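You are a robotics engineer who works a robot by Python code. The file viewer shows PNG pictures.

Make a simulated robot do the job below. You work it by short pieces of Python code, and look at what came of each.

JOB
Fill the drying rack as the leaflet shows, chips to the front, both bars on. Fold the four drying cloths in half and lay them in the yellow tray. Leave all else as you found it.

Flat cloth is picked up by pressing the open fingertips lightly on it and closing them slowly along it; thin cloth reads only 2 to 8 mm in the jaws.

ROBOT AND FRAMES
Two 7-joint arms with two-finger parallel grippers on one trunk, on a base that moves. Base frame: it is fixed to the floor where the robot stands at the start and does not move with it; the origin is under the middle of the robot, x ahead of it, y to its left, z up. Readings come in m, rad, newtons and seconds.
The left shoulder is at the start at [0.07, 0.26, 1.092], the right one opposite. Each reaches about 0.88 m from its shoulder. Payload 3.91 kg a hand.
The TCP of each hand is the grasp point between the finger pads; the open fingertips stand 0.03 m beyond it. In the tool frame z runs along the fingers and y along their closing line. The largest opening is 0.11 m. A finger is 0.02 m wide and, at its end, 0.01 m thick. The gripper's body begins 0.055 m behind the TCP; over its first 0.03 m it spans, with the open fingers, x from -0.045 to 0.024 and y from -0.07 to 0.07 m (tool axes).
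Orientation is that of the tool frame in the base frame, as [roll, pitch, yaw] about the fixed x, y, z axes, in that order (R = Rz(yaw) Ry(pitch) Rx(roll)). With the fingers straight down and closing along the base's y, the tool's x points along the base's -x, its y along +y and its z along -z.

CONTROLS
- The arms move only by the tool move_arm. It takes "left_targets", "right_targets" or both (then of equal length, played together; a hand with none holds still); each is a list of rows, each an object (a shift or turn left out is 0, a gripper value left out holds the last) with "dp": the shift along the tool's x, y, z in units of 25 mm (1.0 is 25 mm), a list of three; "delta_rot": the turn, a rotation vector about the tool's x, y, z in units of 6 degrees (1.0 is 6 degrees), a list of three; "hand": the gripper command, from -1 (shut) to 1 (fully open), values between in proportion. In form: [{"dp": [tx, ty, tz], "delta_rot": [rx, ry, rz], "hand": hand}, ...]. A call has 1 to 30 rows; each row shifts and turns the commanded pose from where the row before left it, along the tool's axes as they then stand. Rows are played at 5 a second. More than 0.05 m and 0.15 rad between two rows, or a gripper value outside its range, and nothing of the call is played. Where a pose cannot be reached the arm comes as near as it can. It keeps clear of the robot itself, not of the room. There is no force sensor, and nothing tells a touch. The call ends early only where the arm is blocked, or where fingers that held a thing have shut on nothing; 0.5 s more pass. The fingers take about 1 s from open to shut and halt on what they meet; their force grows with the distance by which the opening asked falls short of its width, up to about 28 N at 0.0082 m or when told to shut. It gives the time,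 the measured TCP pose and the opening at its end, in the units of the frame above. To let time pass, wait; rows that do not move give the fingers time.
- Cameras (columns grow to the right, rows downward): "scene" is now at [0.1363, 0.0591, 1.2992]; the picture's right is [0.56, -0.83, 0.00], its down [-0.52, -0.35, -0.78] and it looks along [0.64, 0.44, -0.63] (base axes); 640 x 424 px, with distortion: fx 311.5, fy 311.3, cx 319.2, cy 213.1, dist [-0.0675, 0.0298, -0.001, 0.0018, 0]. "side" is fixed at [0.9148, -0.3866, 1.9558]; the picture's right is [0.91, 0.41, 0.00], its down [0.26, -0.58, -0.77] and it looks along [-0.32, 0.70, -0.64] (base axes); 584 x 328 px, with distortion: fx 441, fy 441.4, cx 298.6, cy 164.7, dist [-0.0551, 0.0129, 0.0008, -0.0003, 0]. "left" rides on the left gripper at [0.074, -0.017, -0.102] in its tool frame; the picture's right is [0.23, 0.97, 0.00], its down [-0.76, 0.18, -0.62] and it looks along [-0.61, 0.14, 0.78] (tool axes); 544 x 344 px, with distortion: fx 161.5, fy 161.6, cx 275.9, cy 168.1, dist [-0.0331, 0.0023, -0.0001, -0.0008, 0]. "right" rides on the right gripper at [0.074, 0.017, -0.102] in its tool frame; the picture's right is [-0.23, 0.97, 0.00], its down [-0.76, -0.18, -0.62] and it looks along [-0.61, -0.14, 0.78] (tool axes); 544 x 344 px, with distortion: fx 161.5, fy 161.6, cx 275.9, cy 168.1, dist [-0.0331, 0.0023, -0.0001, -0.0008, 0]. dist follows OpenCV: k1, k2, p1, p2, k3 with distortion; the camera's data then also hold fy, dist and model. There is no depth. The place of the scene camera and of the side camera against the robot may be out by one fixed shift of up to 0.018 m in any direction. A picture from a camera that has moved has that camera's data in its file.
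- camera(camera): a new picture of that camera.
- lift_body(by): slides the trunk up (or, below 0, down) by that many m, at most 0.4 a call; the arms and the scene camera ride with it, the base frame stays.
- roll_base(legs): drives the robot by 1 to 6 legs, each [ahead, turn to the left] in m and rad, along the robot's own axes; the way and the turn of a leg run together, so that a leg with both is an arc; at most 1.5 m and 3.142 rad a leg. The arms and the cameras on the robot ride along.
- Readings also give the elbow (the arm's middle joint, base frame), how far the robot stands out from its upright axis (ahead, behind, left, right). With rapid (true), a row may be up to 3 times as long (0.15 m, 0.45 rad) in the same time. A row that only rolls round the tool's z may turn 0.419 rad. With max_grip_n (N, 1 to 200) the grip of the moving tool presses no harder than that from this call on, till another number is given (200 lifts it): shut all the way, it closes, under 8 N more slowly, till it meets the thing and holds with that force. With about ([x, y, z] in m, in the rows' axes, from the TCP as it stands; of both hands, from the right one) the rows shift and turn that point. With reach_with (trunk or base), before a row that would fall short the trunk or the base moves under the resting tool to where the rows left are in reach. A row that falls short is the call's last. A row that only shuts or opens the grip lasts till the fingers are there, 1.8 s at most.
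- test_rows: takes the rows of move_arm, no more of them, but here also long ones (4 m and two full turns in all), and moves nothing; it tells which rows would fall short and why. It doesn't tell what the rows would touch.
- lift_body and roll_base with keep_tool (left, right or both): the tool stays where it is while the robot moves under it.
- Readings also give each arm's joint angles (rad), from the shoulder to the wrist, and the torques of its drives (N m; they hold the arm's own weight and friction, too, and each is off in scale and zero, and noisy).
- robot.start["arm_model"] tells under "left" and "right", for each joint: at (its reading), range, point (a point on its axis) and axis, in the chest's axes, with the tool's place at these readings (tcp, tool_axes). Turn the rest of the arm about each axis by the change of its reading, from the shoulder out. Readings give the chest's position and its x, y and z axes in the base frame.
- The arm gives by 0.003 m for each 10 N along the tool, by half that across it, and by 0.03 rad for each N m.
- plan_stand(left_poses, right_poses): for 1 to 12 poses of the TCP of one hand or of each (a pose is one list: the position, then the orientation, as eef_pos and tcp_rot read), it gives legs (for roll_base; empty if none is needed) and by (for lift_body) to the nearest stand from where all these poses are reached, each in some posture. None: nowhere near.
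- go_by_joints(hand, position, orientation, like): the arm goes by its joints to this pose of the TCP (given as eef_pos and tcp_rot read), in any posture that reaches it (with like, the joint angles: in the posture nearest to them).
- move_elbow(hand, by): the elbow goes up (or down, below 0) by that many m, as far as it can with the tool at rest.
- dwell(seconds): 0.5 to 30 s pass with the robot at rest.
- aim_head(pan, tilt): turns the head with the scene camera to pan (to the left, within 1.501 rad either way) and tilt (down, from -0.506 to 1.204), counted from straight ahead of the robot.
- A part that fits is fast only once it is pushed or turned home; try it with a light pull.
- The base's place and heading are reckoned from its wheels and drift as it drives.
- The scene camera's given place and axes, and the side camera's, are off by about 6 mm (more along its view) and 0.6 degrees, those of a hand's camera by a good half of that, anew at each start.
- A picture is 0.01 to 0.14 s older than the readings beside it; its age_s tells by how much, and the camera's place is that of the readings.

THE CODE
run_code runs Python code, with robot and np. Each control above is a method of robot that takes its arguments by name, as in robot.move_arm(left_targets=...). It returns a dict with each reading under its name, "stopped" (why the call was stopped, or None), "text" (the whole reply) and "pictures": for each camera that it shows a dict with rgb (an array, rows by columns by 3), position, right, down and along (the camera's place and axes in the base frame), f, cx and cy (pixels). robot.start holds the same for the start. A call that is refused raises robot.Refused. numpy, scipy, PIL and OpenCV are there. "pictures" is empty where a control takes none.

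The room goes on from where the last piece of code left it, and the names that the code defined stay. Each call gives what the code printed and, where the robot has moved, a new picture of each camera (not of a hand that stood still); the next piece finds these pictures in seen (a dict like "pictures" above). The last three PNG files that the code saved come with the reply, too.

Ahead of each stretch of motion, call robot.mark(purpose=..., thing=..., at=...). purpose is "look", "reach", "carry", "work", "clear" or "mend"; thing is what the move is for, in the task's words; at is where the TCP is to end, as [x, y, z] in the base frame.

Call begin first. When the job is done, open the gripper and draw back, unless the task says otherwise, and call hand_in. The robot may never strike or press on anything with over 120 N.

Request:
begin()

```text
The code runs in /workdir/runs/start0.
time_s: 0.0
left_eef_pos: [0.3759, 0.5095, 1.0582]
left_tcp_rot: [3.142, 0.0, 3.142]
left_gripper_width: 0.11
left_joint angles: [-0.106, 2.3, 0.171, 1.957, -1.272, 0.67, 2.168]
left_joint torques: [6.5, 15.36, 6.78, -5.49, -0.03, -0.01, -0.03]
left_elbow: [0.128, 0.539, 1.344]
right_eef_pos: [0.3147, 0.0375, 1.035]
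right_tcp_rot: [3.14, 0.0, 3.14]
right_gripper_width: 0.11
right_joint angles: [2.283, -0.058, -1.524, 2.037, -1.197, 0.618, -2.477]
right_joint torques: [12.57, 4.8, 6.77, -5.83, -0.05, 0.03, -0.04]
right_elbow: [0.354, -0.207, 1.339]
trunk travel left (down, up): [-0.602, 0.338]
robot x, y, heading: [0.003, 0.0023, 0.002]
stands out: [0.44, 0.28, 0.62, 0.32]
chest position: [0.0001, 0.0003, 1.0919]
chest axes: [[1.0, 0.0, -0.0001], [0.0, 1.0, -0.0002], [0.0001, 0.0002, 1.0]]
head pan, tilt: [0.599, 0.679]
at 0 s; pictures: scene, right, left, side
```

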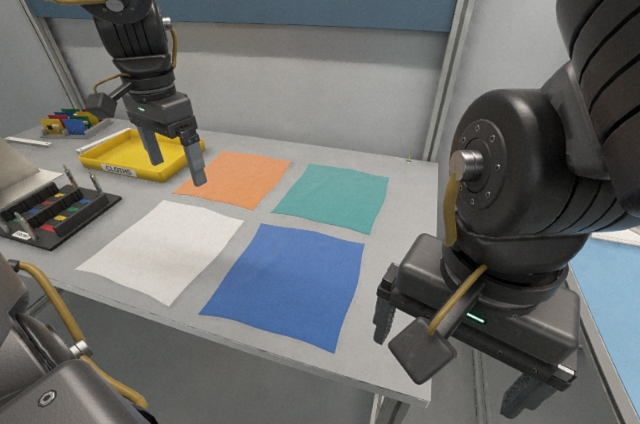

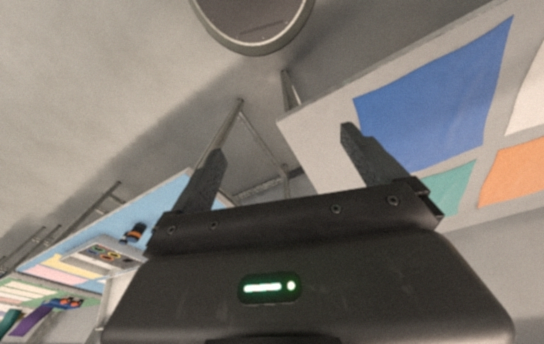

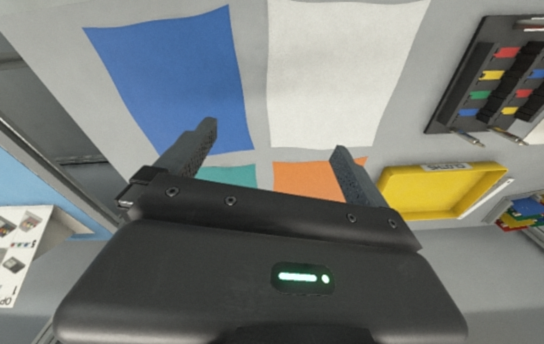

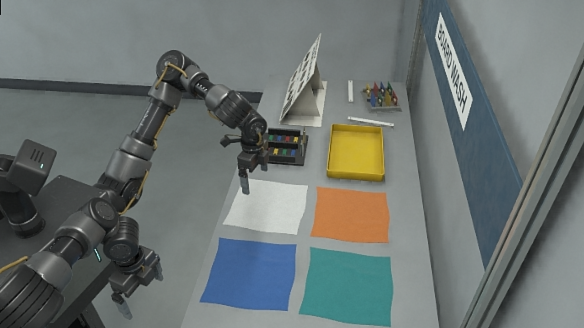

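```python
import numpy as np, cv2, json
from PIL import Image
print(robot.start.keys())
for k,v in robot.start.items():
    if k not in ('pictures','text'):
        print(k, v)
for k,p in robot.start['pictures'].items():
    print(k,{a:(b if a!='rgb' else b.shape) for a,b in p.items()})
def save(rgb,name,s=2,crop=None):
    im=Image.fromarray(np.asarray(rgb).astype(np.uint8))
    if crop: im=im.crop(crop)
    im=im.resize((int(im.width*s),int(im.height*s)),Image.LANCZOS); im.save(name)
P0=robot.start['pictures']
save(P0['side']['rgb'],'a.png',5,(230,20,440,200))
save(P0['scene']['rgb'],'b.png',5,(0,90,220,270))
print([m for m in dir(robot) if not m.startswith('_')])
```

```text
dict_keys(['stopped', 'text', 'time_s', 'left_eef_pos', 'left_tcp_rot', 'left_gripper_width', 'left_joint angles', 'left_joint torques', 'left_elbow', 'right_eef_pos', 'right_tcp_rot', 'right_gripper_width', 'right_joint angles', 'right_joint torques', 'right_elbow', 'trunk travel left (down, up)', 'robot x, y, heading', 'stands out', 'chest position', 'chest axes', 'head pan, tilt', 'pictures', 'arm_model'])
stopped None
time_s 0.0
left_eef_pos [0.3759, 0.5095, 1.0582]
left_tcp_rot [3.142, 0.0, 3.142]
left_gripper_width 0.11
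left_joint angles [-0.106, 2.3, 0.171, 1.957, -1.272, 0.67, 2.168]
left_joint torques [6.5, 15.36, 6.78, -5.49, -0.03, -0.01, -0.03]
left_elbow [0.128, 0.539, 1.344]
right_eef_pos [0.3147, 0.0375, 1.035]
right_tcp_rot [3.14, 0.0, 3.14]
right_gripper_width 0.11
right_joint angles [2.283, -0.058, -1.524, 2.037, -1.197, 0.618, -2.477]
right_joint torques [12.57, 4.8, 6.77, -5.83, -0.05, 0.03, -0.04]
right_elbow [0.354, -0.207, 1.339]
trunk travel left (down, up) [-0.602, 0.338]
robot x, y, heading [0.003, 0.0023, 0.002]
stands out [0.44, 0.28, 0.62, 0.32]
chest position [0.0001, 0.0003, 1.0919]
chest axes [[1.0, 0.0, -0.0001], [0.0, 1.0, -0.0002], [0.0001, 0.0002, 1.0]]
head pan, tilt [0.599, 0.679]
arm_model {'left': {'at': [-0.10699, 2.30069, 0.17052, 1.95721, -1.272, 0.67073, 2.16718], 'range': [[-1.15192, 2.96706], [-0.40143, 2.56563], [-2.56563, 2.56563], [0.03491, 2.51327], [-1.46608, 1.46608], [-2.00713, 2.00713], [-3.00197, 3.00197]], 'point': [[0.0699, 0.1875, 0.0001], [0.0699, 0.2599, 0.0001], [0.078, 0.3445, 0.0754], [0.1276, 0.5383, 0.2517], [0.3486, 0.4689, 0.2174], [0.3756, 0.5088, 0.1567], [0.3756, 0.5089, 0.1017]], 'axis': [[0.0, -1.0, -0.0002], [0.9943, 0.0, -0.1067], [-0.0711, -0.7451, -0.6631], [0.0903, 0.6573, -0.7482], [-0.4402, -0.6476, -0.622], [-0.8272, 0.562, 0.0004], [0.0, -0.0007, 1.0]], 'slides': [False, False, False, False, False, False, False], 'tcp': [0.3756, 0.509, -0.0333], 'tool_axes': [[-1.0, 0.0004, 0.0], [0.0004, 1.0, 0.0007], [0.0, 0.0007, -1.0]]}, 'right': {'at': [2.28219, -0.05829, -1.52315, 2.0375, -1.19764, 0.61854, -2.47645], 'range': [[-1.15192, 2.96706], [-0.40143, 2.56563], [-2.56563, 2.56563], [0.03491, 2.51327], [-1.46608, 1.46608], [-2.00713, 2.00713], [-3.00197, 3.00197]], 'point': [[0.0699, -0.1881, 0.0], [0.0699, -0.2604,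 0.0], [0.1557, -0.2538, 0.074], [0.3536, -0.2075, 0.2467], [0.279, 0.0086, 0.1963], [0.3144, 0.0365, 0.1332], [0.3144, 0.0366, 0.0782]], 'axis': [[0.0, -1.0, -0.0002], [0.653, 0.0002, -0.7573], [0.7561, 0.0581, 0.6519], [-0.6502, -0.0478, 0.7583], [0.6414, 0.5005, 0.5815], [-0.6164, 0.7875, 0.002], [0.0004, 0.0028, -1.0]], 'slides': [False, False, False, False, False, False, False], 'tcp': [0.3145, 0.037, -0.0568], 'tool_axes': [[-1.0, 0.001, -0.0004], [0.001, 1.0, 0.0028], [0.0004, 0.0028, -1.0]]}}
scene {'position': array([0.1363, 0.0591, 1.2992]), 'right': array([ 5.639e-01, -8.258e-01,  1.000e-04]), 'down': array([-0.5191, -0.3546, -0.7777]), 'along': array([ 0.6423,  0.4385, -0.6286]), 'f': 311.5, 'cx': 319.2, 'cy': 213.1, 'fy': 311.3, 'dist': array([-0.0675,  0.0298, -0.001 ,  0.0018,  0.    ]), 'model': 'radial', 'age_s': 0.028, 'rgb': (424, 640, 3)}
right {'position': array([0.2417, 0.0546, 1.1365]), 'right': array([0.2287, 0.9735, 0.0013]), 'down': array([ 0.7613, -0.1797,  0.6229]), 'along': array([ 0.6067, -0.1415, -0.7823]), 'f': 161.5, 'cx': 275.9, 'cy': 168.1, 'fy': 161.6, 'dist': array([-0.0331,  0.0023, -0.0001, -0.0008,  0.    ]), 'model': 'radial', 'age_s': 0.032, 'rgb': (344, 544, 3)}
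left {'position': array([0.3014, 0.4927, 1.16  ]), 'right': array([-2.261e-01,  9.741e-01, -4.000e-04]), 'down': array([0.762 , 0.1773, 0.6228]), 'along': array([ 0.6068,  0.1404, -0.7824]), 'f': 161.5, 'cx': 275.9, 'cy': 168.1, 'fy': 161.6, 'dist': array([-0.0331,  0.0023, -0.0001, -0.0008,  0.    ]), 'model': 'radial', 'age_s': 0.041, 'rgb': (344, 544, 3)}
side {'position': array([ 0.9148, -0.3866,  1.9558]), 'right': array([0.9114, 0.4114, 0.    ]), 'down': array([ 0.2629, -0.5824, -0.7692]), 'along': array([-0.3165,  0.701 , -0.639 ]), 'f': 441.0, 'cx': 298.6, 'cy': 164.7, 'fy': 441.4, 'dist': array([-0.0551,  0.0129,  0.0008, -0.0003,  0.    ]), 'model': 'radial', 'age_s': 0.052, 'rgb': (328, 584, 3)}
['Refused', 'start']
at 0 s; pictures: a.png, b.png
```

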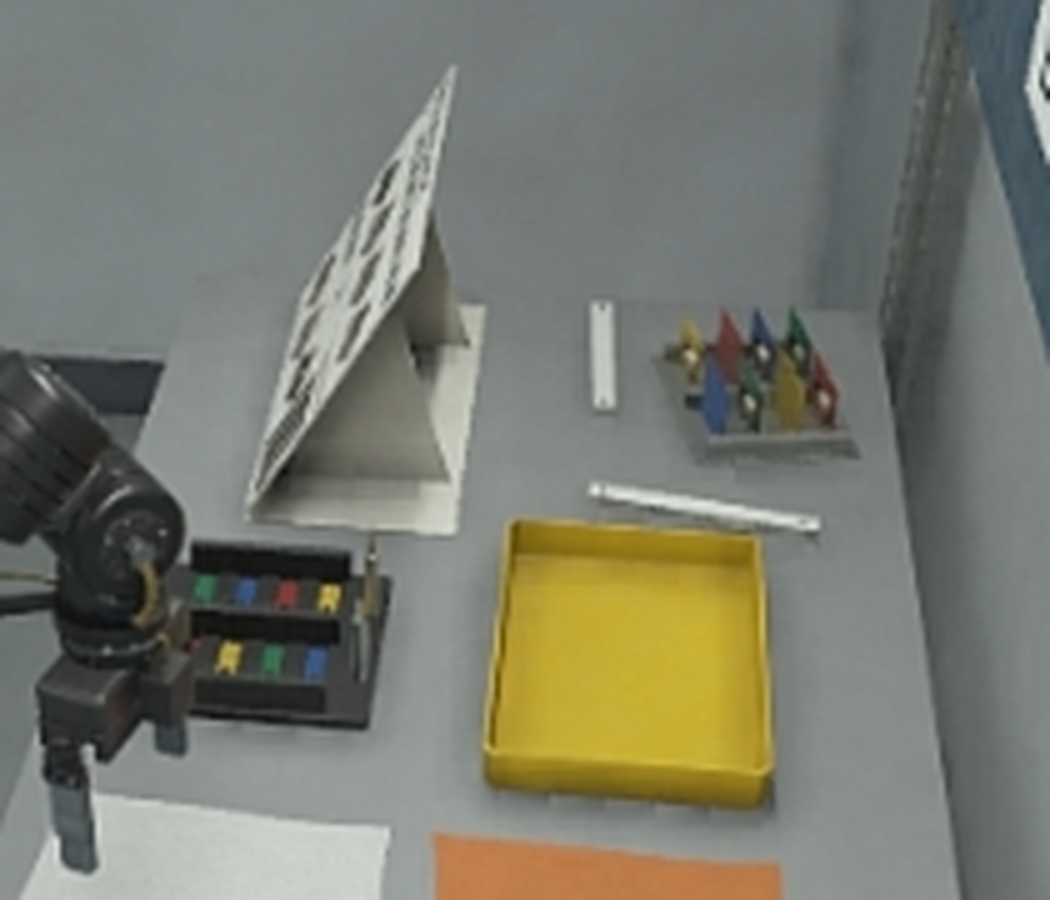

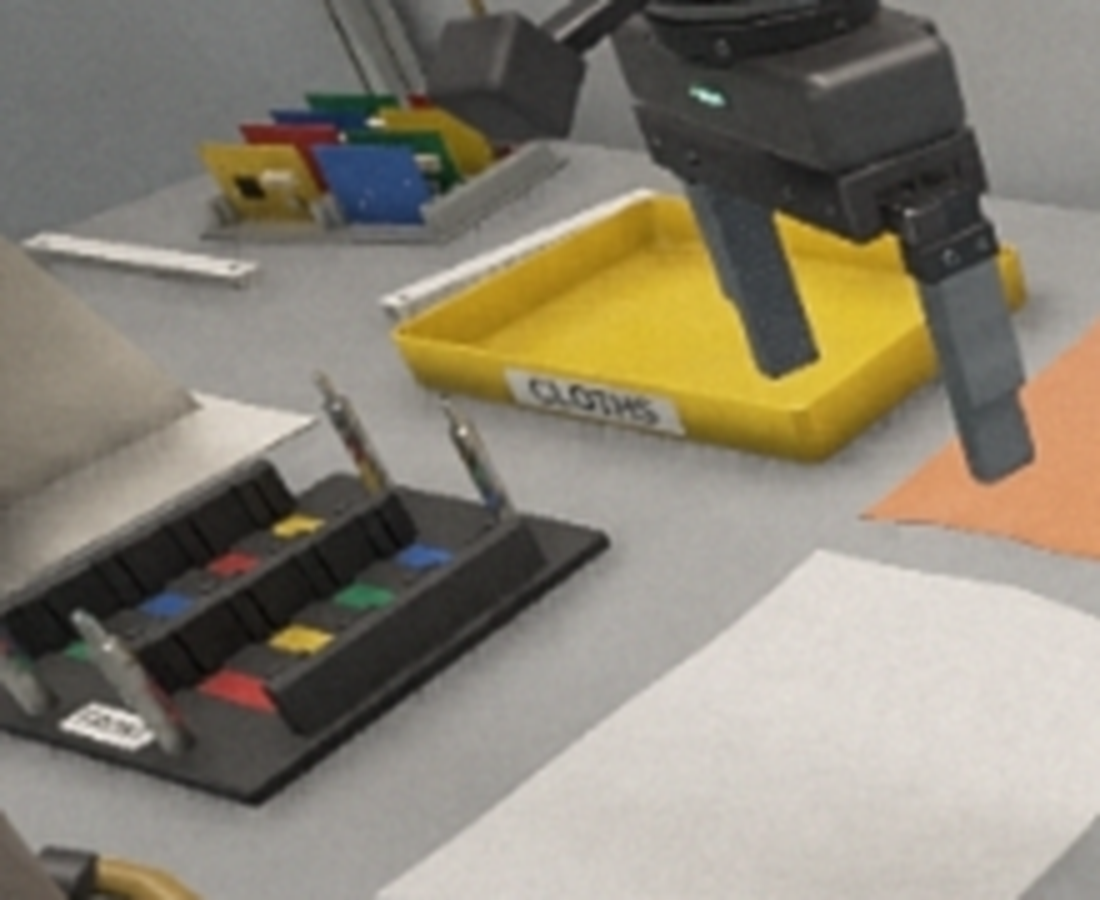

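```python
from scipy.spatial.transform import Rotation as Rot
def Kof(p): return np.array([[p['f'],0,p['cx']],[0,p['fy'],p['cy']],[0,0,1.]])
def Rof(p):
    R=np.array([p['right'],p['down'],p['along']],float).T
    u,s,vt=np.linalg.svd(R); return u@vt
def ray(p,uv):
    x=cv2.undistortPointsIter(np.array([[uv]],float),Kof(p),np.array(p['dist'],float),None,None,(3,50,1e-9))[0,0]
    d=Rof(p)@np.array([x[0],x[1],1.]); return np.array(p['position'],float),d/np.linalg.norm(d)
def proj(p,X):
    X=np.atleast_2d(np.array(X,float)); Xc=(X-np.array(p['position']))@Rof(p)
    return cv2.projectPoints(Xc,np.zeros(3),np.zeros(3),Kof(p),np.array(p['dist'],float))[0][:,0]
def onz(p,uv,z):
    o,d=ray(p,uv); return o+d*(z-o[2])/d[2]
def tri(*obs):
    A=np.zeros((3,3));b=np.zeros(3);rs=[]
    for p,uv in obs:
        o,d=ray(p,uv);M=np.eye(3)-np.outer(d,d);A+=M;b+=M@o;rs.append((o,M))
    X=np.linalg.solve(A,b); return X,[round(float(np.linalg.norm(M@(X-o))),4) for o,M in rs]
np.set_printoptions(precision=4,suppress=True,linewidth=150)
sc,sd,lf=P0['scene'],P0['side'],P0['left']
for n,a,b,c in [('blue near R',(335,352),(200,302),(83,27)),('blue near L',(199,314),(220,238),(229,4)),('blue far L',(262,224),(297,245),(254,150)),('blue far R',(365,244),(288,311),None),
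  ('white far L',(164,200),(307,186),(380,146)),('green farR',(389,178),(391,326),None),('orange farL',(225,151),(387,193),None)]:
    obs=[(sc,a),(sd,b)]+([(lf,c)] if c else [])
    print(n,tri(*obs))
print('rack corner',tri((sc,(51,250)),(sd,(303.6,165))), tri((sc,(122,198)),(sd,(303.6,164.4))))
print('bar1 end',tri((sc,(50,143.5)),(sd,(350.6,101))))
print('bar1 end2',tri((sc,(7,138)),(sd,(350.4,80.6))))
print('yellow board top',tri((sc,(40,119)),(sd,(368,83))))
print('blue board top',tri((sc,(63,119)),(sd,(372,90))))
for uv in [(279,122),(321,126),(327,81),(405,83),(264,78)]:
    print(uv,onz(sd,uv,0.8))
```

```text
blue near R (array([0.3477, 0.1708, 0.8161]), [0.0052, 0.0058, 0.0014])
blue near L (array([0.2695, 0.4085, 0.815 ]), [0.0039, 0.0063, 0.0031])
blue far L (array([0.5195, 0.4849, 0.8169]), [0.0007, 0.0042, 0.0047])
blue far R (array([0.5955, 0.2489, 0.8165]), [0.0026, 0.0026])
white far L (array([0.4359, 0.7655, 0.8236]), [0.0073, 0.0091, 0.0144])
green farR (array([0.8816, 0.3234, 0.8126]), [0.0005, 0.0005])
orange farL (array([0.7237, 0.8416, 0.8183]), [0.0035, 0.0035])
rack corner (array([0.2194, 1.2062, 0.5407]), [0.0238, 0.0238]) (array([0.3763, 0.8553, 0.8291]), [0.0029, 0.0029])
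bar1 end (array([0.3972, 1.3684, 0.8397]), [0.0052, 0.0052])
bar1 end2 (array([0.3294, 1.5641, 0.8354]), [0.0057, 0.0057])
yellow board top (array([0.4377, 1.5015, 0.882 ]), [0.0025, 0.0025])
blue board top (array([0.482 , 1.425 , 0.8878]), [0.0076, 0.0076])
(279, 122) [0.1317 1.1267 0.8   ]
(321, 126) [0.3218 1.1768 0.8   ]
(327, 81) [0.1932 1.5799 0.8   ]
(405, 83) [0.5784 1.7332 0.8   ]
(264, 78) [-0.1284  1.4709  0.8   ]
at 0 s; pictures: none, as the robot has not moved
```

```python
ZT=0.815
for uv in [(430,402),(250,347),(60,287),(438,163),(130,122)]:
    print('sc',uv,onz(sc,uv,ZT))
for uv in [(181,327),(222,200),(264,80),(405,83),(441,327)]:
    print('sd',uv,onz(sd,uv,ZT))
def topview(p,z,x0,x1,y0,y1,res=0.002,ang=0,org=(0,0)):
    # image: up = +u, left = +v
    us=np.arange(x1,x0,-res); vs=np.arange(y1,y0,-res)
    V,U=np.meshgrid(vs,us)
    c,s=np.cos(ang),np.sin(ang)
    X=np.stack([org[0]+c*U-s*V,org[1]+s*U+c*V,np.full_like(U,z)],-1).reshape(-1,3)
    Xc=(X-np.array(p['position']))@Rof(p)
    x=Xc[:,0]/Xc[:,2];y=Xc[:,1]/Xc[:,2];r2=x*x+y*y
    k1,k2,p1,p2,k3=p['dist']
    f=1+k1*r2+k2*r2*r2+k3*r2**3
    xd=x*f+2*p1*x*y+p2*(r2+2*x*x); yd=y*f+p1*(r2+2*y*y)+2*p2*x*y
    mx=(p['f']*xd+p['cx']);my=(p['fy']*yd+p['cy'])
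    bad=(Xc[:,2]<=0.01)|(r2>8)
    mx[bad]=-10;my[bad]=-10
    return cv2.remap(np.ascontiguousarray(p['rgb']).astype(np.uint8),mx.reshape(U.shape).astype(np.float32),my.reshape(U.shape).astype(np.float32),cv2.INTER_CUBIC)
def grid(im,x0,x1,y0,y1,res,step=0.1):
    im=im.copy()
    for u in np.arange(np.ceil(x0/step)*step,x1,step):
        r=int(round((x1-u)/res)); cv2.line(im,(0,r),(12,r),(255,0,255),1); cv2.putText(im,'%.2f'%u,(14,r+4),0,0.4,(255,0,255),1)
        for v in np.arange(np.ceil(y0/step)*step,y1,step):
            c=int(round((y1-v)/res)); cv2.drawMarker(im,(c,r),(255,0,255),cv2.MARKER_CROSS,5,1)
    for v in np.arange(np.ceil(y0/step)*step,y1,step):
        c=int(round((y1-v)/res)); cv2.line(im,(c,0),(c,12),(255,0,255),1); cv2.putText(im,'%.2f'%v,(c-14,24),0,0.4,(255,0,255),1)
    return im
a=onz(sc,(430,402),ZT); b=onz(sd,(264,80),ZT); d=b-a; ang=np.arctan2(-d[0],d[1]); print(ang,np.degrees(ang))
Image.fromarray(grid(topview(sd,ZT,-0.3,1.2,-0.3,1.9,0.002,ang),-0.3,1.2,-0.3,1.9,0.002)).save('a.png')
Image.fromarray(grid(topview(sc,ZT,-0.3,1.2,-0.3,1.9,0.002,ang),-0.3,1.2,-0.3,1.9,0.002)).save('b.png')
```

```text
sc (430, 402) [0.364  0.0226 0.815 ]
sc (250, 347) [0.28   0.2941 0.815 ]
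sc (60, 287) [0.1508 0.6879 0.815 ]
sc (438, 163) [1.0455 0.2311 0.815 ]
sc (130, 122) [0.6823 1.3597 0.815 ]
sd (181, 327) [0.3419 0.0748 0.815 ]
sd (222, 200) [0.1755 0.5624 0.815 ]
sd (264, 80) [-0.1046  1.4275  0.815 ]
sd (405, 83) [0.5828 1.7057 0.815 ]
sd (441, 327) [1.0127 0.3765 0.815 ]
0.3219752626426749 18.44782365704147
at 0 s; pictures: a.png, b.png
```

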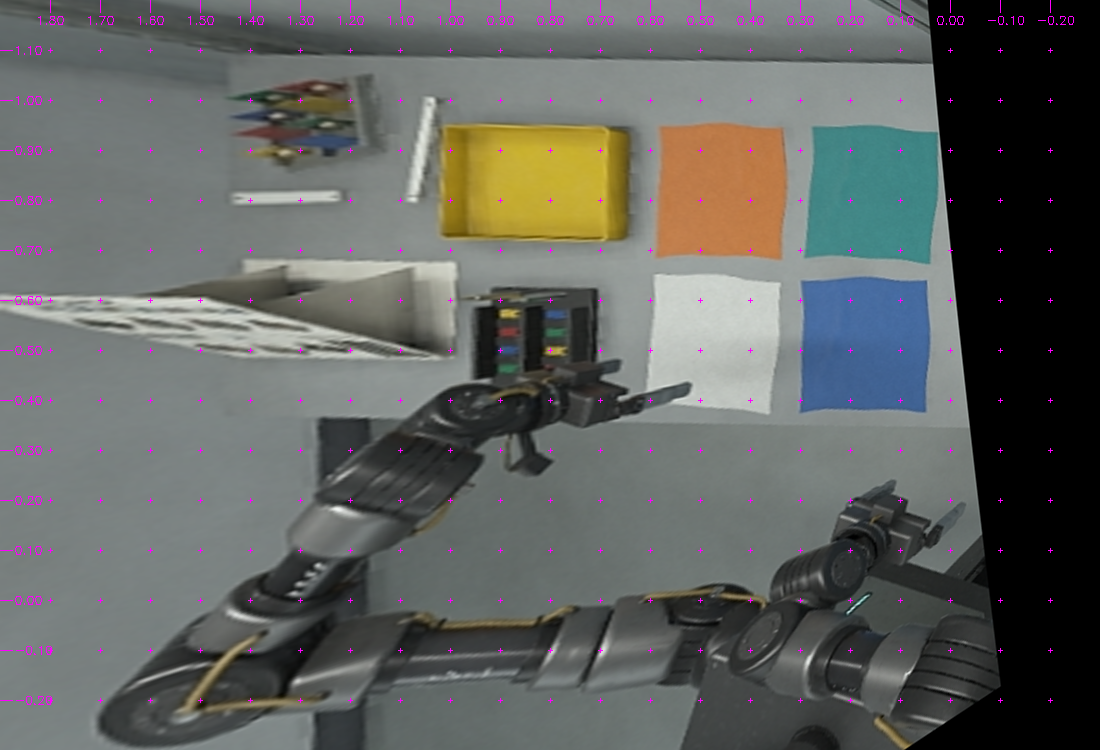

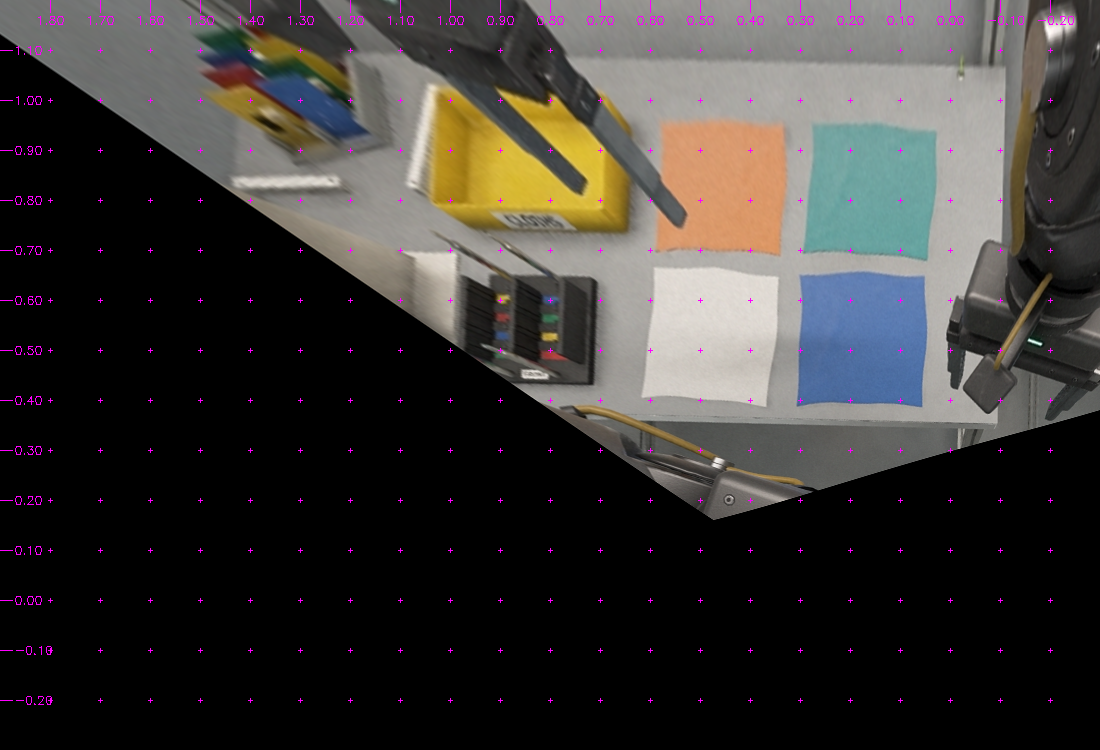

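```python
ANG=np.radians(17.4)
def T2B(u,v,z=None):
    c,s=np.cos(ANG),np.sin(ANG); r=[c*u-s*v,s*u+c*v]
    return np.array(r if z is None else r+[z])
def B2T(X):
    c,s=np.cos(ANG),np.sin(ANG); return np.array([c*X[0]+s*X[1],-s*X[0]+c*X[1]]+list(X[2:]))
save(P0['right']['rgb'],'a.png',2)
robot.mark(purpose="look",thing="aisle along the table",at=[0.376,0.51,1.058])
r=robot.aim_head(pan=1.45,tilt=0.85)
print(r['text'])
```

```text
time_s: 1.6
left_eef_pos: [0.3759, 0.5095, 1.0582]
left_tcp_rot: [3.142, 0.0, 3.142]
left_gripper_width: 0.11
left_joint angles: [-0.106, 2.3, 0.171, 1.957, -1.272, 0.67, 2.168]
left_joint torques: [6.9, 15.19, 7.45, -5.18, 0.03, 0.05, 0.07]
left_elbow: [0.128, 0.539, 1.344]
right_eef_pos: [0.3148, 0.0375, 1.035]
right_tcp_rot: [3.14, 0.0, 3.14]
right_gripper_width: 0.11
right_joint angles: [2.283, -0.058, -1.524, 2.037, -1.197, 0.618, -2.477]
right_joint torques: [13.06, 4.99, 6.49, -6.03, -0.01, 0.09, -0.09]
right_elbow: [0.354, -0.207, 1.339]
trunk travel left (down, up): [-0.602, 0.338]
robot x, y, heading: [0.003, 0.0023, 0.002]
stands out: [0.44, 0.28, 0.62, 0.32]
chest position: [0.0002, 0.0003, 1.0919]
chest axes: [[1.0, 0.0, -0.0001], [0.0, 1.0, -0.0002], [0.0001, 0.0002, 1.0]]
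head pan, tilt: [1.45, 0.85]
at 2 s; pictures: scene, side, a.png
```

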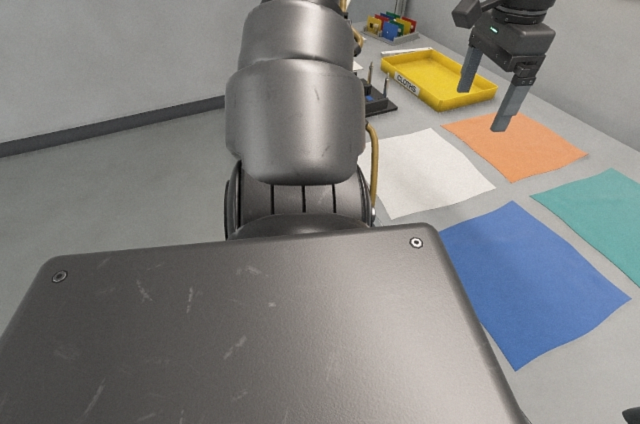

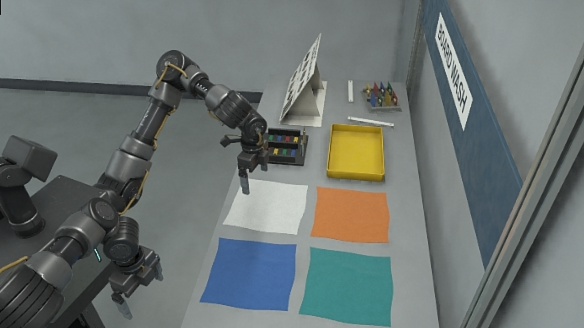

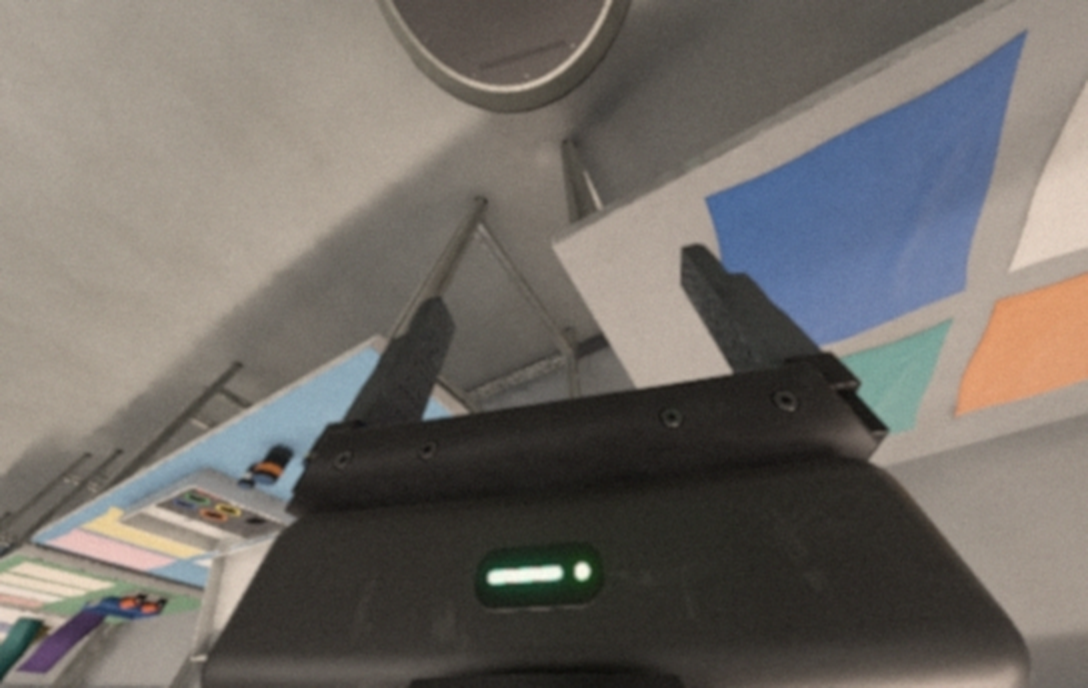

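```python
P1=seen
save(P0['scene']['rgb'],'a.png',4,(0,240,260,424))
save(P0['left']['rgb'],'b.png',2)
save(P1['scene']['rgb'],'c.png',5,(330,0,530,140))
print(P1['scene']['position'])
print('leg foot',B2T(onz(P0['right'],(285,71),0)), B2T(onz(P0['right'],(241,101),0)))
for z in (0.1,0.2,0.3,0.4): print(z,[onz(P0['right'],uv,z) for uv in [(192,5),(255,55),(312,8)]])
print('chest',[onz(P1['scene'],uv,1.17) for uv in [(48,258),(435,224)]],[tri((P1['scene'],(435,224)),(P1['side'],(123,197))),tri((P1['scene'],(48,258)),(P1['side'],(60,175)))])
print('wall',B2T(onz(P1['scene'],(0,157),0)),B2T(onz(P1['scene'],(222,107),0)),B2T(onz(sd,(0,90),0)),B2T(onz(sd,(258,103),0)))
```

```text
[0.0615 0.0936 1.2823]
leg foot [ 0.4003 -0.044   0.    ] [ 0.4045 -0.387   0.    ]
0.1 [array([ 0.0126, -0.2902,  0.1   ]), array([ 0.2713, -0.0649,  0.1   ]), array([0.1535, 0.2508, 0.1   ])]
0.2 [array([ 0.0347, -0.257 ,  0.2   ]), array([ 0.2685, -0.0534,  0.2   ]), array([0.162 , 0.2319, 0.2   ])]
0.3 [array([ 0.0568, -0.2237,  0.3   ]), array([ 0.2656, -0.0418,  0.3   ]), array([0.1705, 0.2129, 0.3   ])]
0.4 [array([ 0.0789, -0.1904,  0.4   ]), array([ 0.2627, -0.0303,  0.4   ]), array([0.179, 0.194, 0.4  ])]
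chest [array([-0.0488,  0.1796,  1.17  ]), array([0.1264, 0.1782, 1.17  ])] [(array([0.1397, 0.1925, 1.1449]), [0.0037, 0.0037]), (array([0.0123, 0.1295, 1.2283]), [0.0044, 0.0044])]
wall [-1.2339  2.4612  0.    ] [0.3072 2.4431 0.    ] [-2.3194  2.4183  0.    ] [0.0408 2.4549 0.    ]
at 2 s; pictures: a.png, b.png, c.png
```

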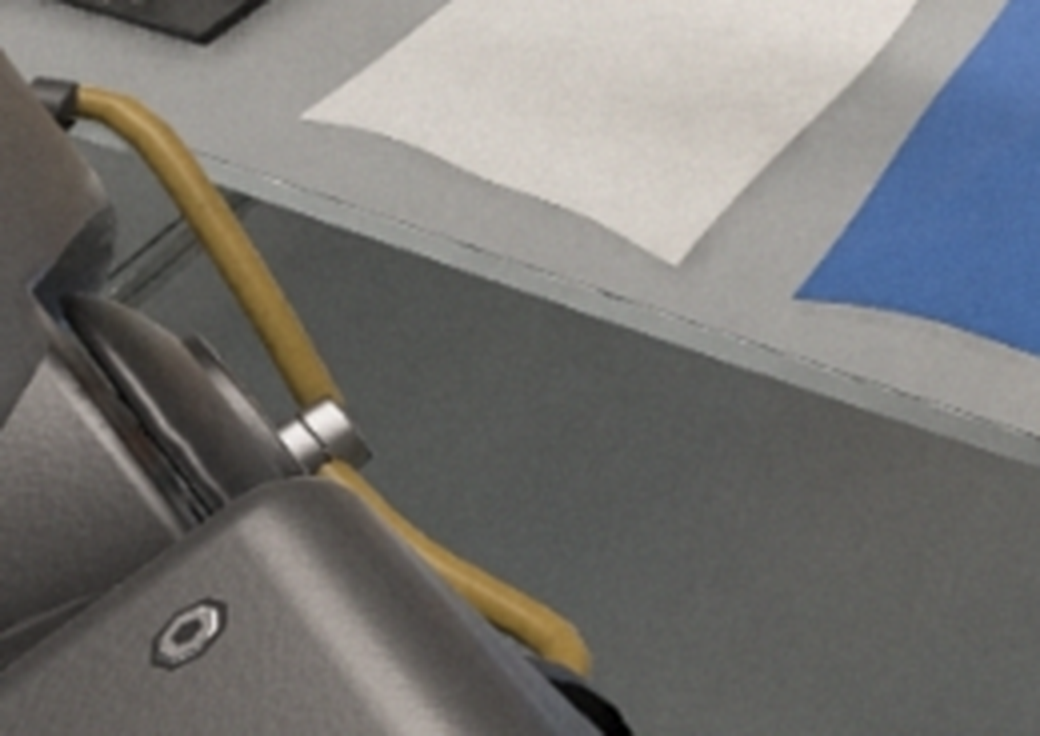

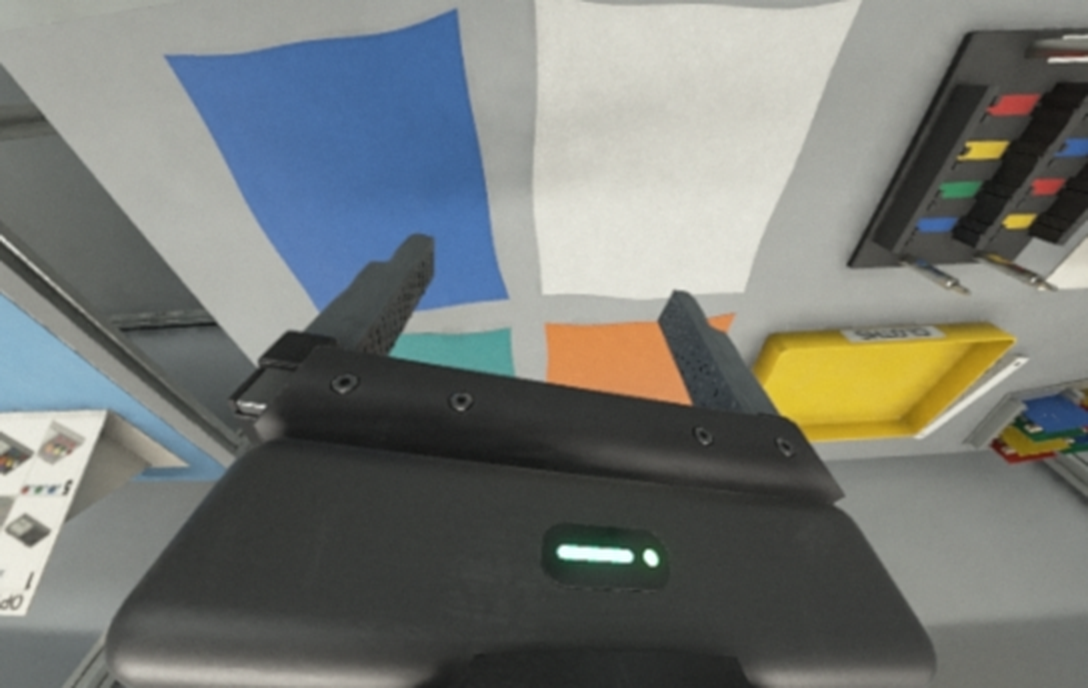

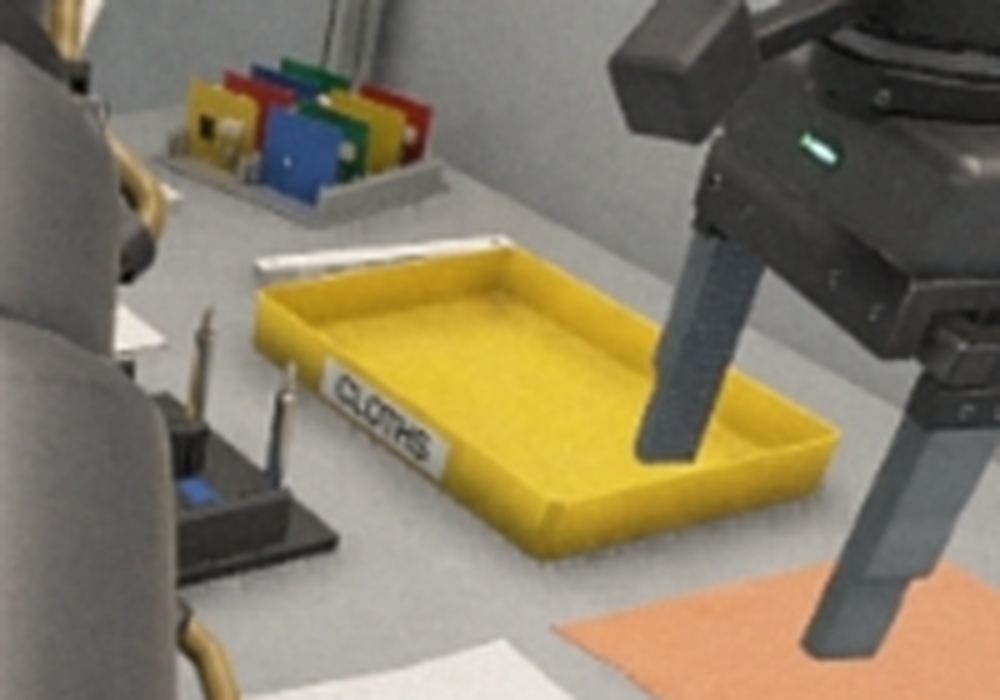

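```python
def onplane(p,uv,n,d):
    o,r=ray(p,uv); n=np.array(n,float); return o+r*(d-n@o)/(n@r)
nv=T2B(0,1,0); nu=T2B(1,0,0)
for uv in [(279.6,123),(321,126.4),(327,81)]: print(B2T(onz(sd,uv,ZT)))
for v in (0.98,1.0,1.02): print(B2T(onplane(sd,(313.6,74),nv,v)))
for v in (1.38,1.40,1.42): print(B2T(onplane(sd,(320.8,33),nv,v)))
AM=robot.start['arm_model']
def fk(side,q,allp=False):
    m=AM[side]; R=np.eye(3); t=np.zeros(3); pts=[];axs=[]
    for i in range(7):
        p=np.array(m['point'][i]);a=np.array(m['axis'][i]);a=a/np.linalg.norm(a)
        pts.append(R@p+t);axs.append(R@a)
        Ri=Rot.from_rotvec(a*(q[i]-m['at'][i])).as_matrix()
        t=R@(p-Ri@p)+t; R=R@Ri
    P=R@np.array(m['tcp'])+t; Rt=R@np.array(m['tool_axes']).T
    return (P,Rt,np.array(pts),np.array(axs)) if allp else (P,Rt)
rng=np.random.default_rng(0)
lo,hi=np.array(AM['left']['range']).T
for q4 in (0.035,0.3,0.6):
  for q5 in (-1.4,-0.7,0,0.7,1.4):
    q=np.array([0,0,0,q4,q5,0,0]);P,Rt,pts,axs=fk('left',q,True)
    print(q4,q5,np.linalg.norm(pts[5]-pts[1]).round(3),np.linalg.norm(P-pts[5]).round(3))
P,Rt,pts,axs=fk('left',np.zeros(7),True);print(P,Rt,pts,axs,sep='\n')
P,Rt,pts,axs=fk('right',np.zeros(7),True);print(P,Rt,pts,axs,sep='\n')
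```

```text
[0.4704 1.0063 0.815 ]
[0.6605 1.0019 0.815 ]
[0.6582 1.4226 0.815 ]
[0.6232 0.98   1.0881]
[0.6215 1.     1.0774]
[0.6199 1.02   1.0667]
[0.6202 1.38   1.0959]
[0.6188 1.4    1.0874]
[0.6175 1.42   1.0789]
0.035 -1.4 0.629 0.19
0.035 -0.7 0.673 0.19
0.035 0 0.689 0.19
0.035 0.7 0.673 0.19
0.035 1.4 0.629 0.19
0.3 -1.4 0.631 0.19
0.3 -0.7 0.673 0.19
0.3 0 0.69 0.19
0.3 0.7 0.674 0.19
0.3 1.4 0.631 0.19
0.6 -1.4 0.62 0.19
0.6 -0.7 0.661 0.19
0.6 0 0.676 0.19
0.6 0.7 0.661 0.19
0.6 1.4 0.62 0.19
[ 0.0699  0.2601 -0.8779]
[[-1.      0.0001 -0.    ]
 [ 0.0001  1.      0.0003]
 [ 0.      0.0003 -1.    ]]
[[ 0.0699  0.1875  0.0001]
 [ 0.0699  0.2599  0.0001]
 [ 0.0699  0.2599 -0.1134]
 [ 0.1009  0.26   -0.3783]
 [ 0.0699  0.2601 -0.6104]
 [ 0.0699  0.26   -0.6879]
 [ 0.0699  0.26   -0.7429]]
[[ 0.     -1.     -0.0002]
 [ 1.     -0.      0.0001]
 [-0.     -0.0002  1.    ]
 [-0.0001 -1.     -0.0002]
 [ 1.     -0.0001 -0.    ]
 [-0.0001 -1.     -0.0002]
 [ 0.     -0.0003  1.    ]]
[ 0.0701 -0.2603 -0.878 ]
[[-1.      0.      0.    ]
 [ 0.      1.      0.0001]
 [-0.      0.0001 -1.    ]]
[[ 0.0699 -0.1881  0.    ]
 [ 0.0699 -0.2604 -0.    ]
 [ 0.0699 -0.2604 -0.1135]
 [ 0.101  -0.2604 -0.3784]
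 [ 0.07   -0.2603 -0.6105]
 [ 0.07   -0.2604 -0.688 ]
 [ 0.0701 -0.2603 -0.743 ]]
[[ 0.     -1.     -0.0002]
 [-1.      0.     -0.0002]
 [ 0.0001  0.0002 -1.    ]
 [-0.0001 -1.     -0.0001]
 [-1.      0.0001 -0.    ]
 [-0.0001 -1.     -0.    ]
 [ 0.      0.0001 -1.    ]]
at 2 s; pictures: none, as the robot has not moved
```

```python
from scipy.spatial.transform import Slerp
from scipy.optimize import least_squares
S={'r':r}
def upd(r):
    S['r']=r
    if r.get('stopped'): print('STOPPED:',r['stopped'])
    return r
def pose(side,r=None):
    r=r or S['r']; return np.array(r[side+'_eef_pos'],float),Rot.from_euler('xyz',r[side+'_tcp_rot']).as_matrix()
def Rdown(yaw):
    # yaw = direction (base frame) in which the hand camera looks (= tool -x)
    return Rot.from_euler('z',yaw).as_matrix()@np.diag([-1.,1,-1])
def rows_from(p,R,poses):
    rows=[]
    for q in poses:
        p2,R2=q[0],q[1]
        row={'dp':[float(x) for x in R.T@(p2-p)/0.025],'delta_rot':[float(x) for x in Rot.from_matrix(R.T@R2).as_rotvec()/np.radians(6)]}
        if len(q)>2 and q[2] is not None: row['hand']=float(np.clip(q[2],-1,1))
        rows.append(row);p,R=p2,R2
    return rows
def w2h(w): return 2*w/0.11-1
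def line(p,R,p2,R2,v=0.04,w=0.13,n=None,h0=None,h1=None,ease=True):
    rv=Rot.from_matrix(R2@R.T).as_rotvec()
    k=1.4 if ease else 1
    if n is None: n=max(1,int(np.ceil(k*max(np.linalg.norm(p2-p)/v,np.linalg.norm(rv)/w))))
    out=[]
    for i in range(1,n+1):
        t=i/n; s=(0.25*t+0.75*(3*t*t-2*t**3)) if ease else t
        out.append((p+(p2-p)*s,Rot.from_rotvec(rv*s).as_matrix()@R,None if h1 is None else (h1 if h0 is None else h0+(h1-h0)*s)))
    return out
def brief(r=None):
    r=r or S['r']
    print('t',r['time_s'],'base',r['robot x, y, heading'],'chest',r['chest position'],'head',r['head pan, tilt'])
    for s in ('left','right'):
        print(s,r[s+'_eef_pos'],'T',B2T(r[s+'_eef_pos']),r[s+'_tcp_rot'],'w',r[s+'_gripper_width'],'q',r[s+'_joint angles'],'elb',B2T(r[s+'_elbow']))
p,R=pose('right')
rw=rows_from(p,R,line(p,R,np.array([0.28,-0.36,1.06]),Rdown(0),v=0.048))
print(len(rw)); t=robot.test_rows(right_targets=rw); print(t['text']); print(t.keys())
```

```text
12
right hand would fall short: row 7, 8, 9, 10, 11 (row 7: joint 1, 4 at its end (1 is at the shoulder); short by 0.026 m and 0.0 rad; another posture of the arm reaches the last pose; with reach_with the robot looks for a place from which the rows are in reach)
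dict_keys(['stopped', 'text', 'right hand would fall short', 'pictures'])
at 2 s; pictures: scene, side
```

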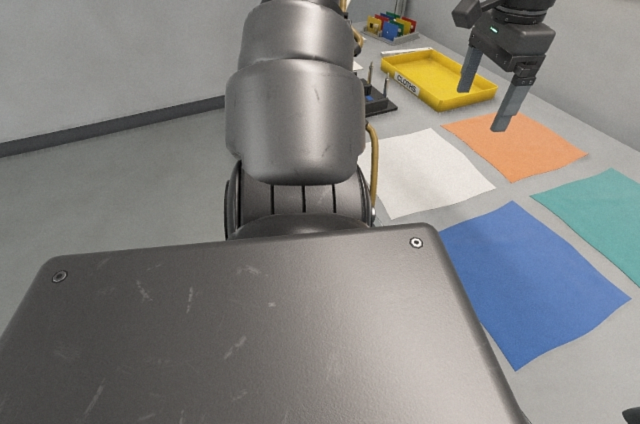

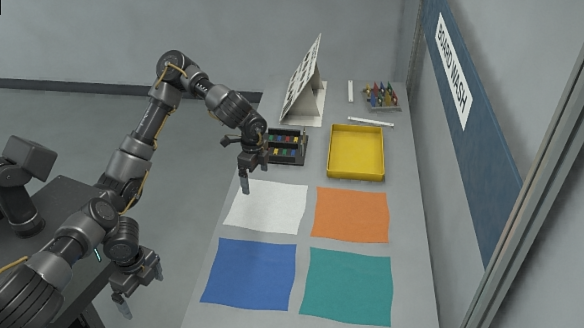

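```python
p,R=pose('right')
for tgt in ([0.42,-0.40,1.03],[0.45,-0.36,1.03],[0.38,-0.45,1.0]):
    rw=rows_from(p,R,line(p,R,np.array(tgt),Rdown(0),v=0.048))
    t=robot.test_rows(right_targets=rw); print(tgt,len(rw),t['text'])
def ik(side,P,Rt,q0,wq=0.01,margin=0.03):
    lo,hi=np.array(AM[side]['range']).T
    q0=np.clip(q0,lo+margin+1e-3,hi-margin-1e-3)
    def f(q):
        a,b=fk(side,q); return np.r_[(a-P)*10,Rot.from_matrix(b@Rt.T).as_rotvec()*2,wq*(q-q0)]
    s=least_squares(f,q0,bounds=(lo+margin,hi-margin),max_nfev=60)
    a,b=fk(side,s.x); return s.x,np.linalg.norm(a-P),np.linalg.norm(Rot.from_matrix(b@Rt.T).as_rotvec())
def chestT(ub,vb,th,zc,X,yaw):
    c,s=np.cos(th),np.sin(th); d=np.array([X[0]-ub,X[1]-vb]); return np.array([c*d[0]+s*d[1],-s*d[0]+c*d[1],X[2]-zc]),Rdown(yaw-th)
q0=np.array(S['r']['left_joint angles'])
for th in (-40,):
  for X in ([0.99,1.2,0.9],[0.97,1.29,0.9],[0.88,1.25,0.98],[0.55,0.88,0.9],[0.47,0.78,0.9],[0.8,1.32,0.84]):
    for yaw in (90,0,-90):
        P,Rt=chestT(0.16,0.97,np.radians(th),1.22,X,np.radians(yaw))
        q,e,er=ik('left',P,Rt,q0); pts=fk('left',q,True)[2]
        c,s=np.cos(np.radians(th)),np.sin(np.radians(th)); el=pts[3]
        print(th,X,yaw,q.round(2),round(e,4),round(er,3),'elbow',np.array([0.16+c*el[0]-s*el[1],0.97+s*el[0]+c*el[1],1.22+el[2]]).round(2))
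```

```text
[0.42, -0.4, 1.03] 14 right hand would fall short: row 9, 10, 11, 12, 13, 14 (row 9: joint 7 at its end (1 is at the shoulder); short by 0.041 m and 0.0 rad; another posture of the arm reaches the last pose; with reach_with the robot looks for a place from which the rows are in reach)
[0.45, -0.36, 1.03] 13 right hand would fall short: row 8, 9, 10, 11, 12, 13 (row 8: joint 7 at its end (1 is at the shoulder); short by 0.019 m and 0.0 rad; another posture of the arm reaches the last pose; with reach_with the robot looks for a place from which the rows are in reach)
[0.38, -0.45, 1.0] 15 right hand would fall short: row 9, 10, 11, 12, 13, 14, 15 (row 9: joint 5, 7 at its end (1 is at the shoulder); short by 0.007 m and 0.0 rad; another posture of the arm reaches the last pose; with reach_with the robot looks for a place from which the rows are in reach)
-40 [0.99, 1.2, 0.9] 90 [ 1.29  0.93 -0.45  0.1  -1.44 -0.9   2.85] 0.0001 0.0 elbow [0.75 1.2  1.18]
-40 [0.99, 1.2, 0.9] 0 [-1.12  2.29 -0.13  1.12 -0.26  0.7   2.82] 0.0084 0.033 elbow [0.75 1.19 1.3 ]
-40 [0.99, 1.2, 0.9] -90 [-1.12  2.29 -0.13  1.12 -0.26  0.7   1.26] 0.0084 0.033 elbow [0.75 1.19 1.3 ]
-40 [0.97, 1.29, 0.9] 90 [ 1.42  0.95 -1.79  0.06 -1.44  0.35  2.97] 0.0045 0.024 elbow [0.75 1.19 1.18]
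-40 [0.97, 1.29, 0.9] 0 [-1.12  2.11  0.    1.01 -0.53  0.73  2.48] 0.0 0.0 elbow [0.73 1.25 1.28]
-40 [0.97, 1.29, 0.9] -90 [-1.11  2.14 -0.11  1.03 -0.39  0.75  1.01] 0.0 0.0 elbow [0.73 1.25 1.28]
-40 [0.88, 1.25, 0.98] 90 [-1.12  2.08  0.32  0.68 -1.44  1.02  2.97] 0.054 0.415 elbow [0.73 1.25 1.28]
-40 [0.88, 1.25, 0.98] 0 [-0.43  1.94 -0.02  1.54 -1.11  0.35  2.4 ] 0.0 0.0 elbow [0.67 1.34 1.33]
-40 [0.88, 1.25, 0.98] -90 [-0.45  2.08 -0.24  1.58 -0.83  0.45  0.95] 0.0 0.0 elbow [0.68 1.31 1.37]
-40 [0.55, 0.88, 0.9] 90 [-0.16 -0.37  0.13  2.48 -0.51 -1.98  2.46] 0.0428 0.352 elbow [0.28 1.04 0.87]
-40 [0.55, 0.88, 0.9] 0 [-1.12  2.54  0.09  2.48  0.18 -0.5   2.97] 0.0593 0.55 elbow [0.74 1.1  1.33]
-40 [0.55, 0.88, 0.9] -90 [-1.12  2.54  0.71  2.43 -0.68 -0.16  2.26] 0.0499 0.213 elbow [0.74 1.08 1.34]
-40 [0.47, 0.78, 0.9] 90 [ 0.04 -0.03 -0.62  2.28  0.01 -1.98  2.89] 0.0451 0.35 elbow [0.39 1.08 0.84]
-40 [0.47, 0.78, 0.9] 0 [-1.12  2.54  0.3   2.48  0.12 -0.41  2.97] 0.1235 0.753 elbow [0.74 1.09 1.33]
-40 [0.47, 0.78, 0.9] -90 [-1.12  2.54  0.82  2.43 -0.56 -0.1   2.31] 0.1202 0.424 elbow [0.74 1.08 1.34]
-40 [0.8, 1.32, 0.84] 90 [-0.45  1.21  0.53  1.15 -1.44 -0.11  2.97] 0.0542 0.324 elbow [0.59 1.42 1.1 ]
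-40 [0.8, 1.32, 0.84] 0 [-0.24  1.8  -0.62  1.68 -0.69  0.14  2.39] 0.0 0.0 elbow [0.65 1.38 1.28]
-40 [0.8, 1.32, 0.84] -90 [-0.41  1.86 -0.58  1.69 -0.56  0.17  0.88] 0.0 0.0 elbow [0.66 1.37 1.3 ]
at 2 s; pictures: scene, side
```

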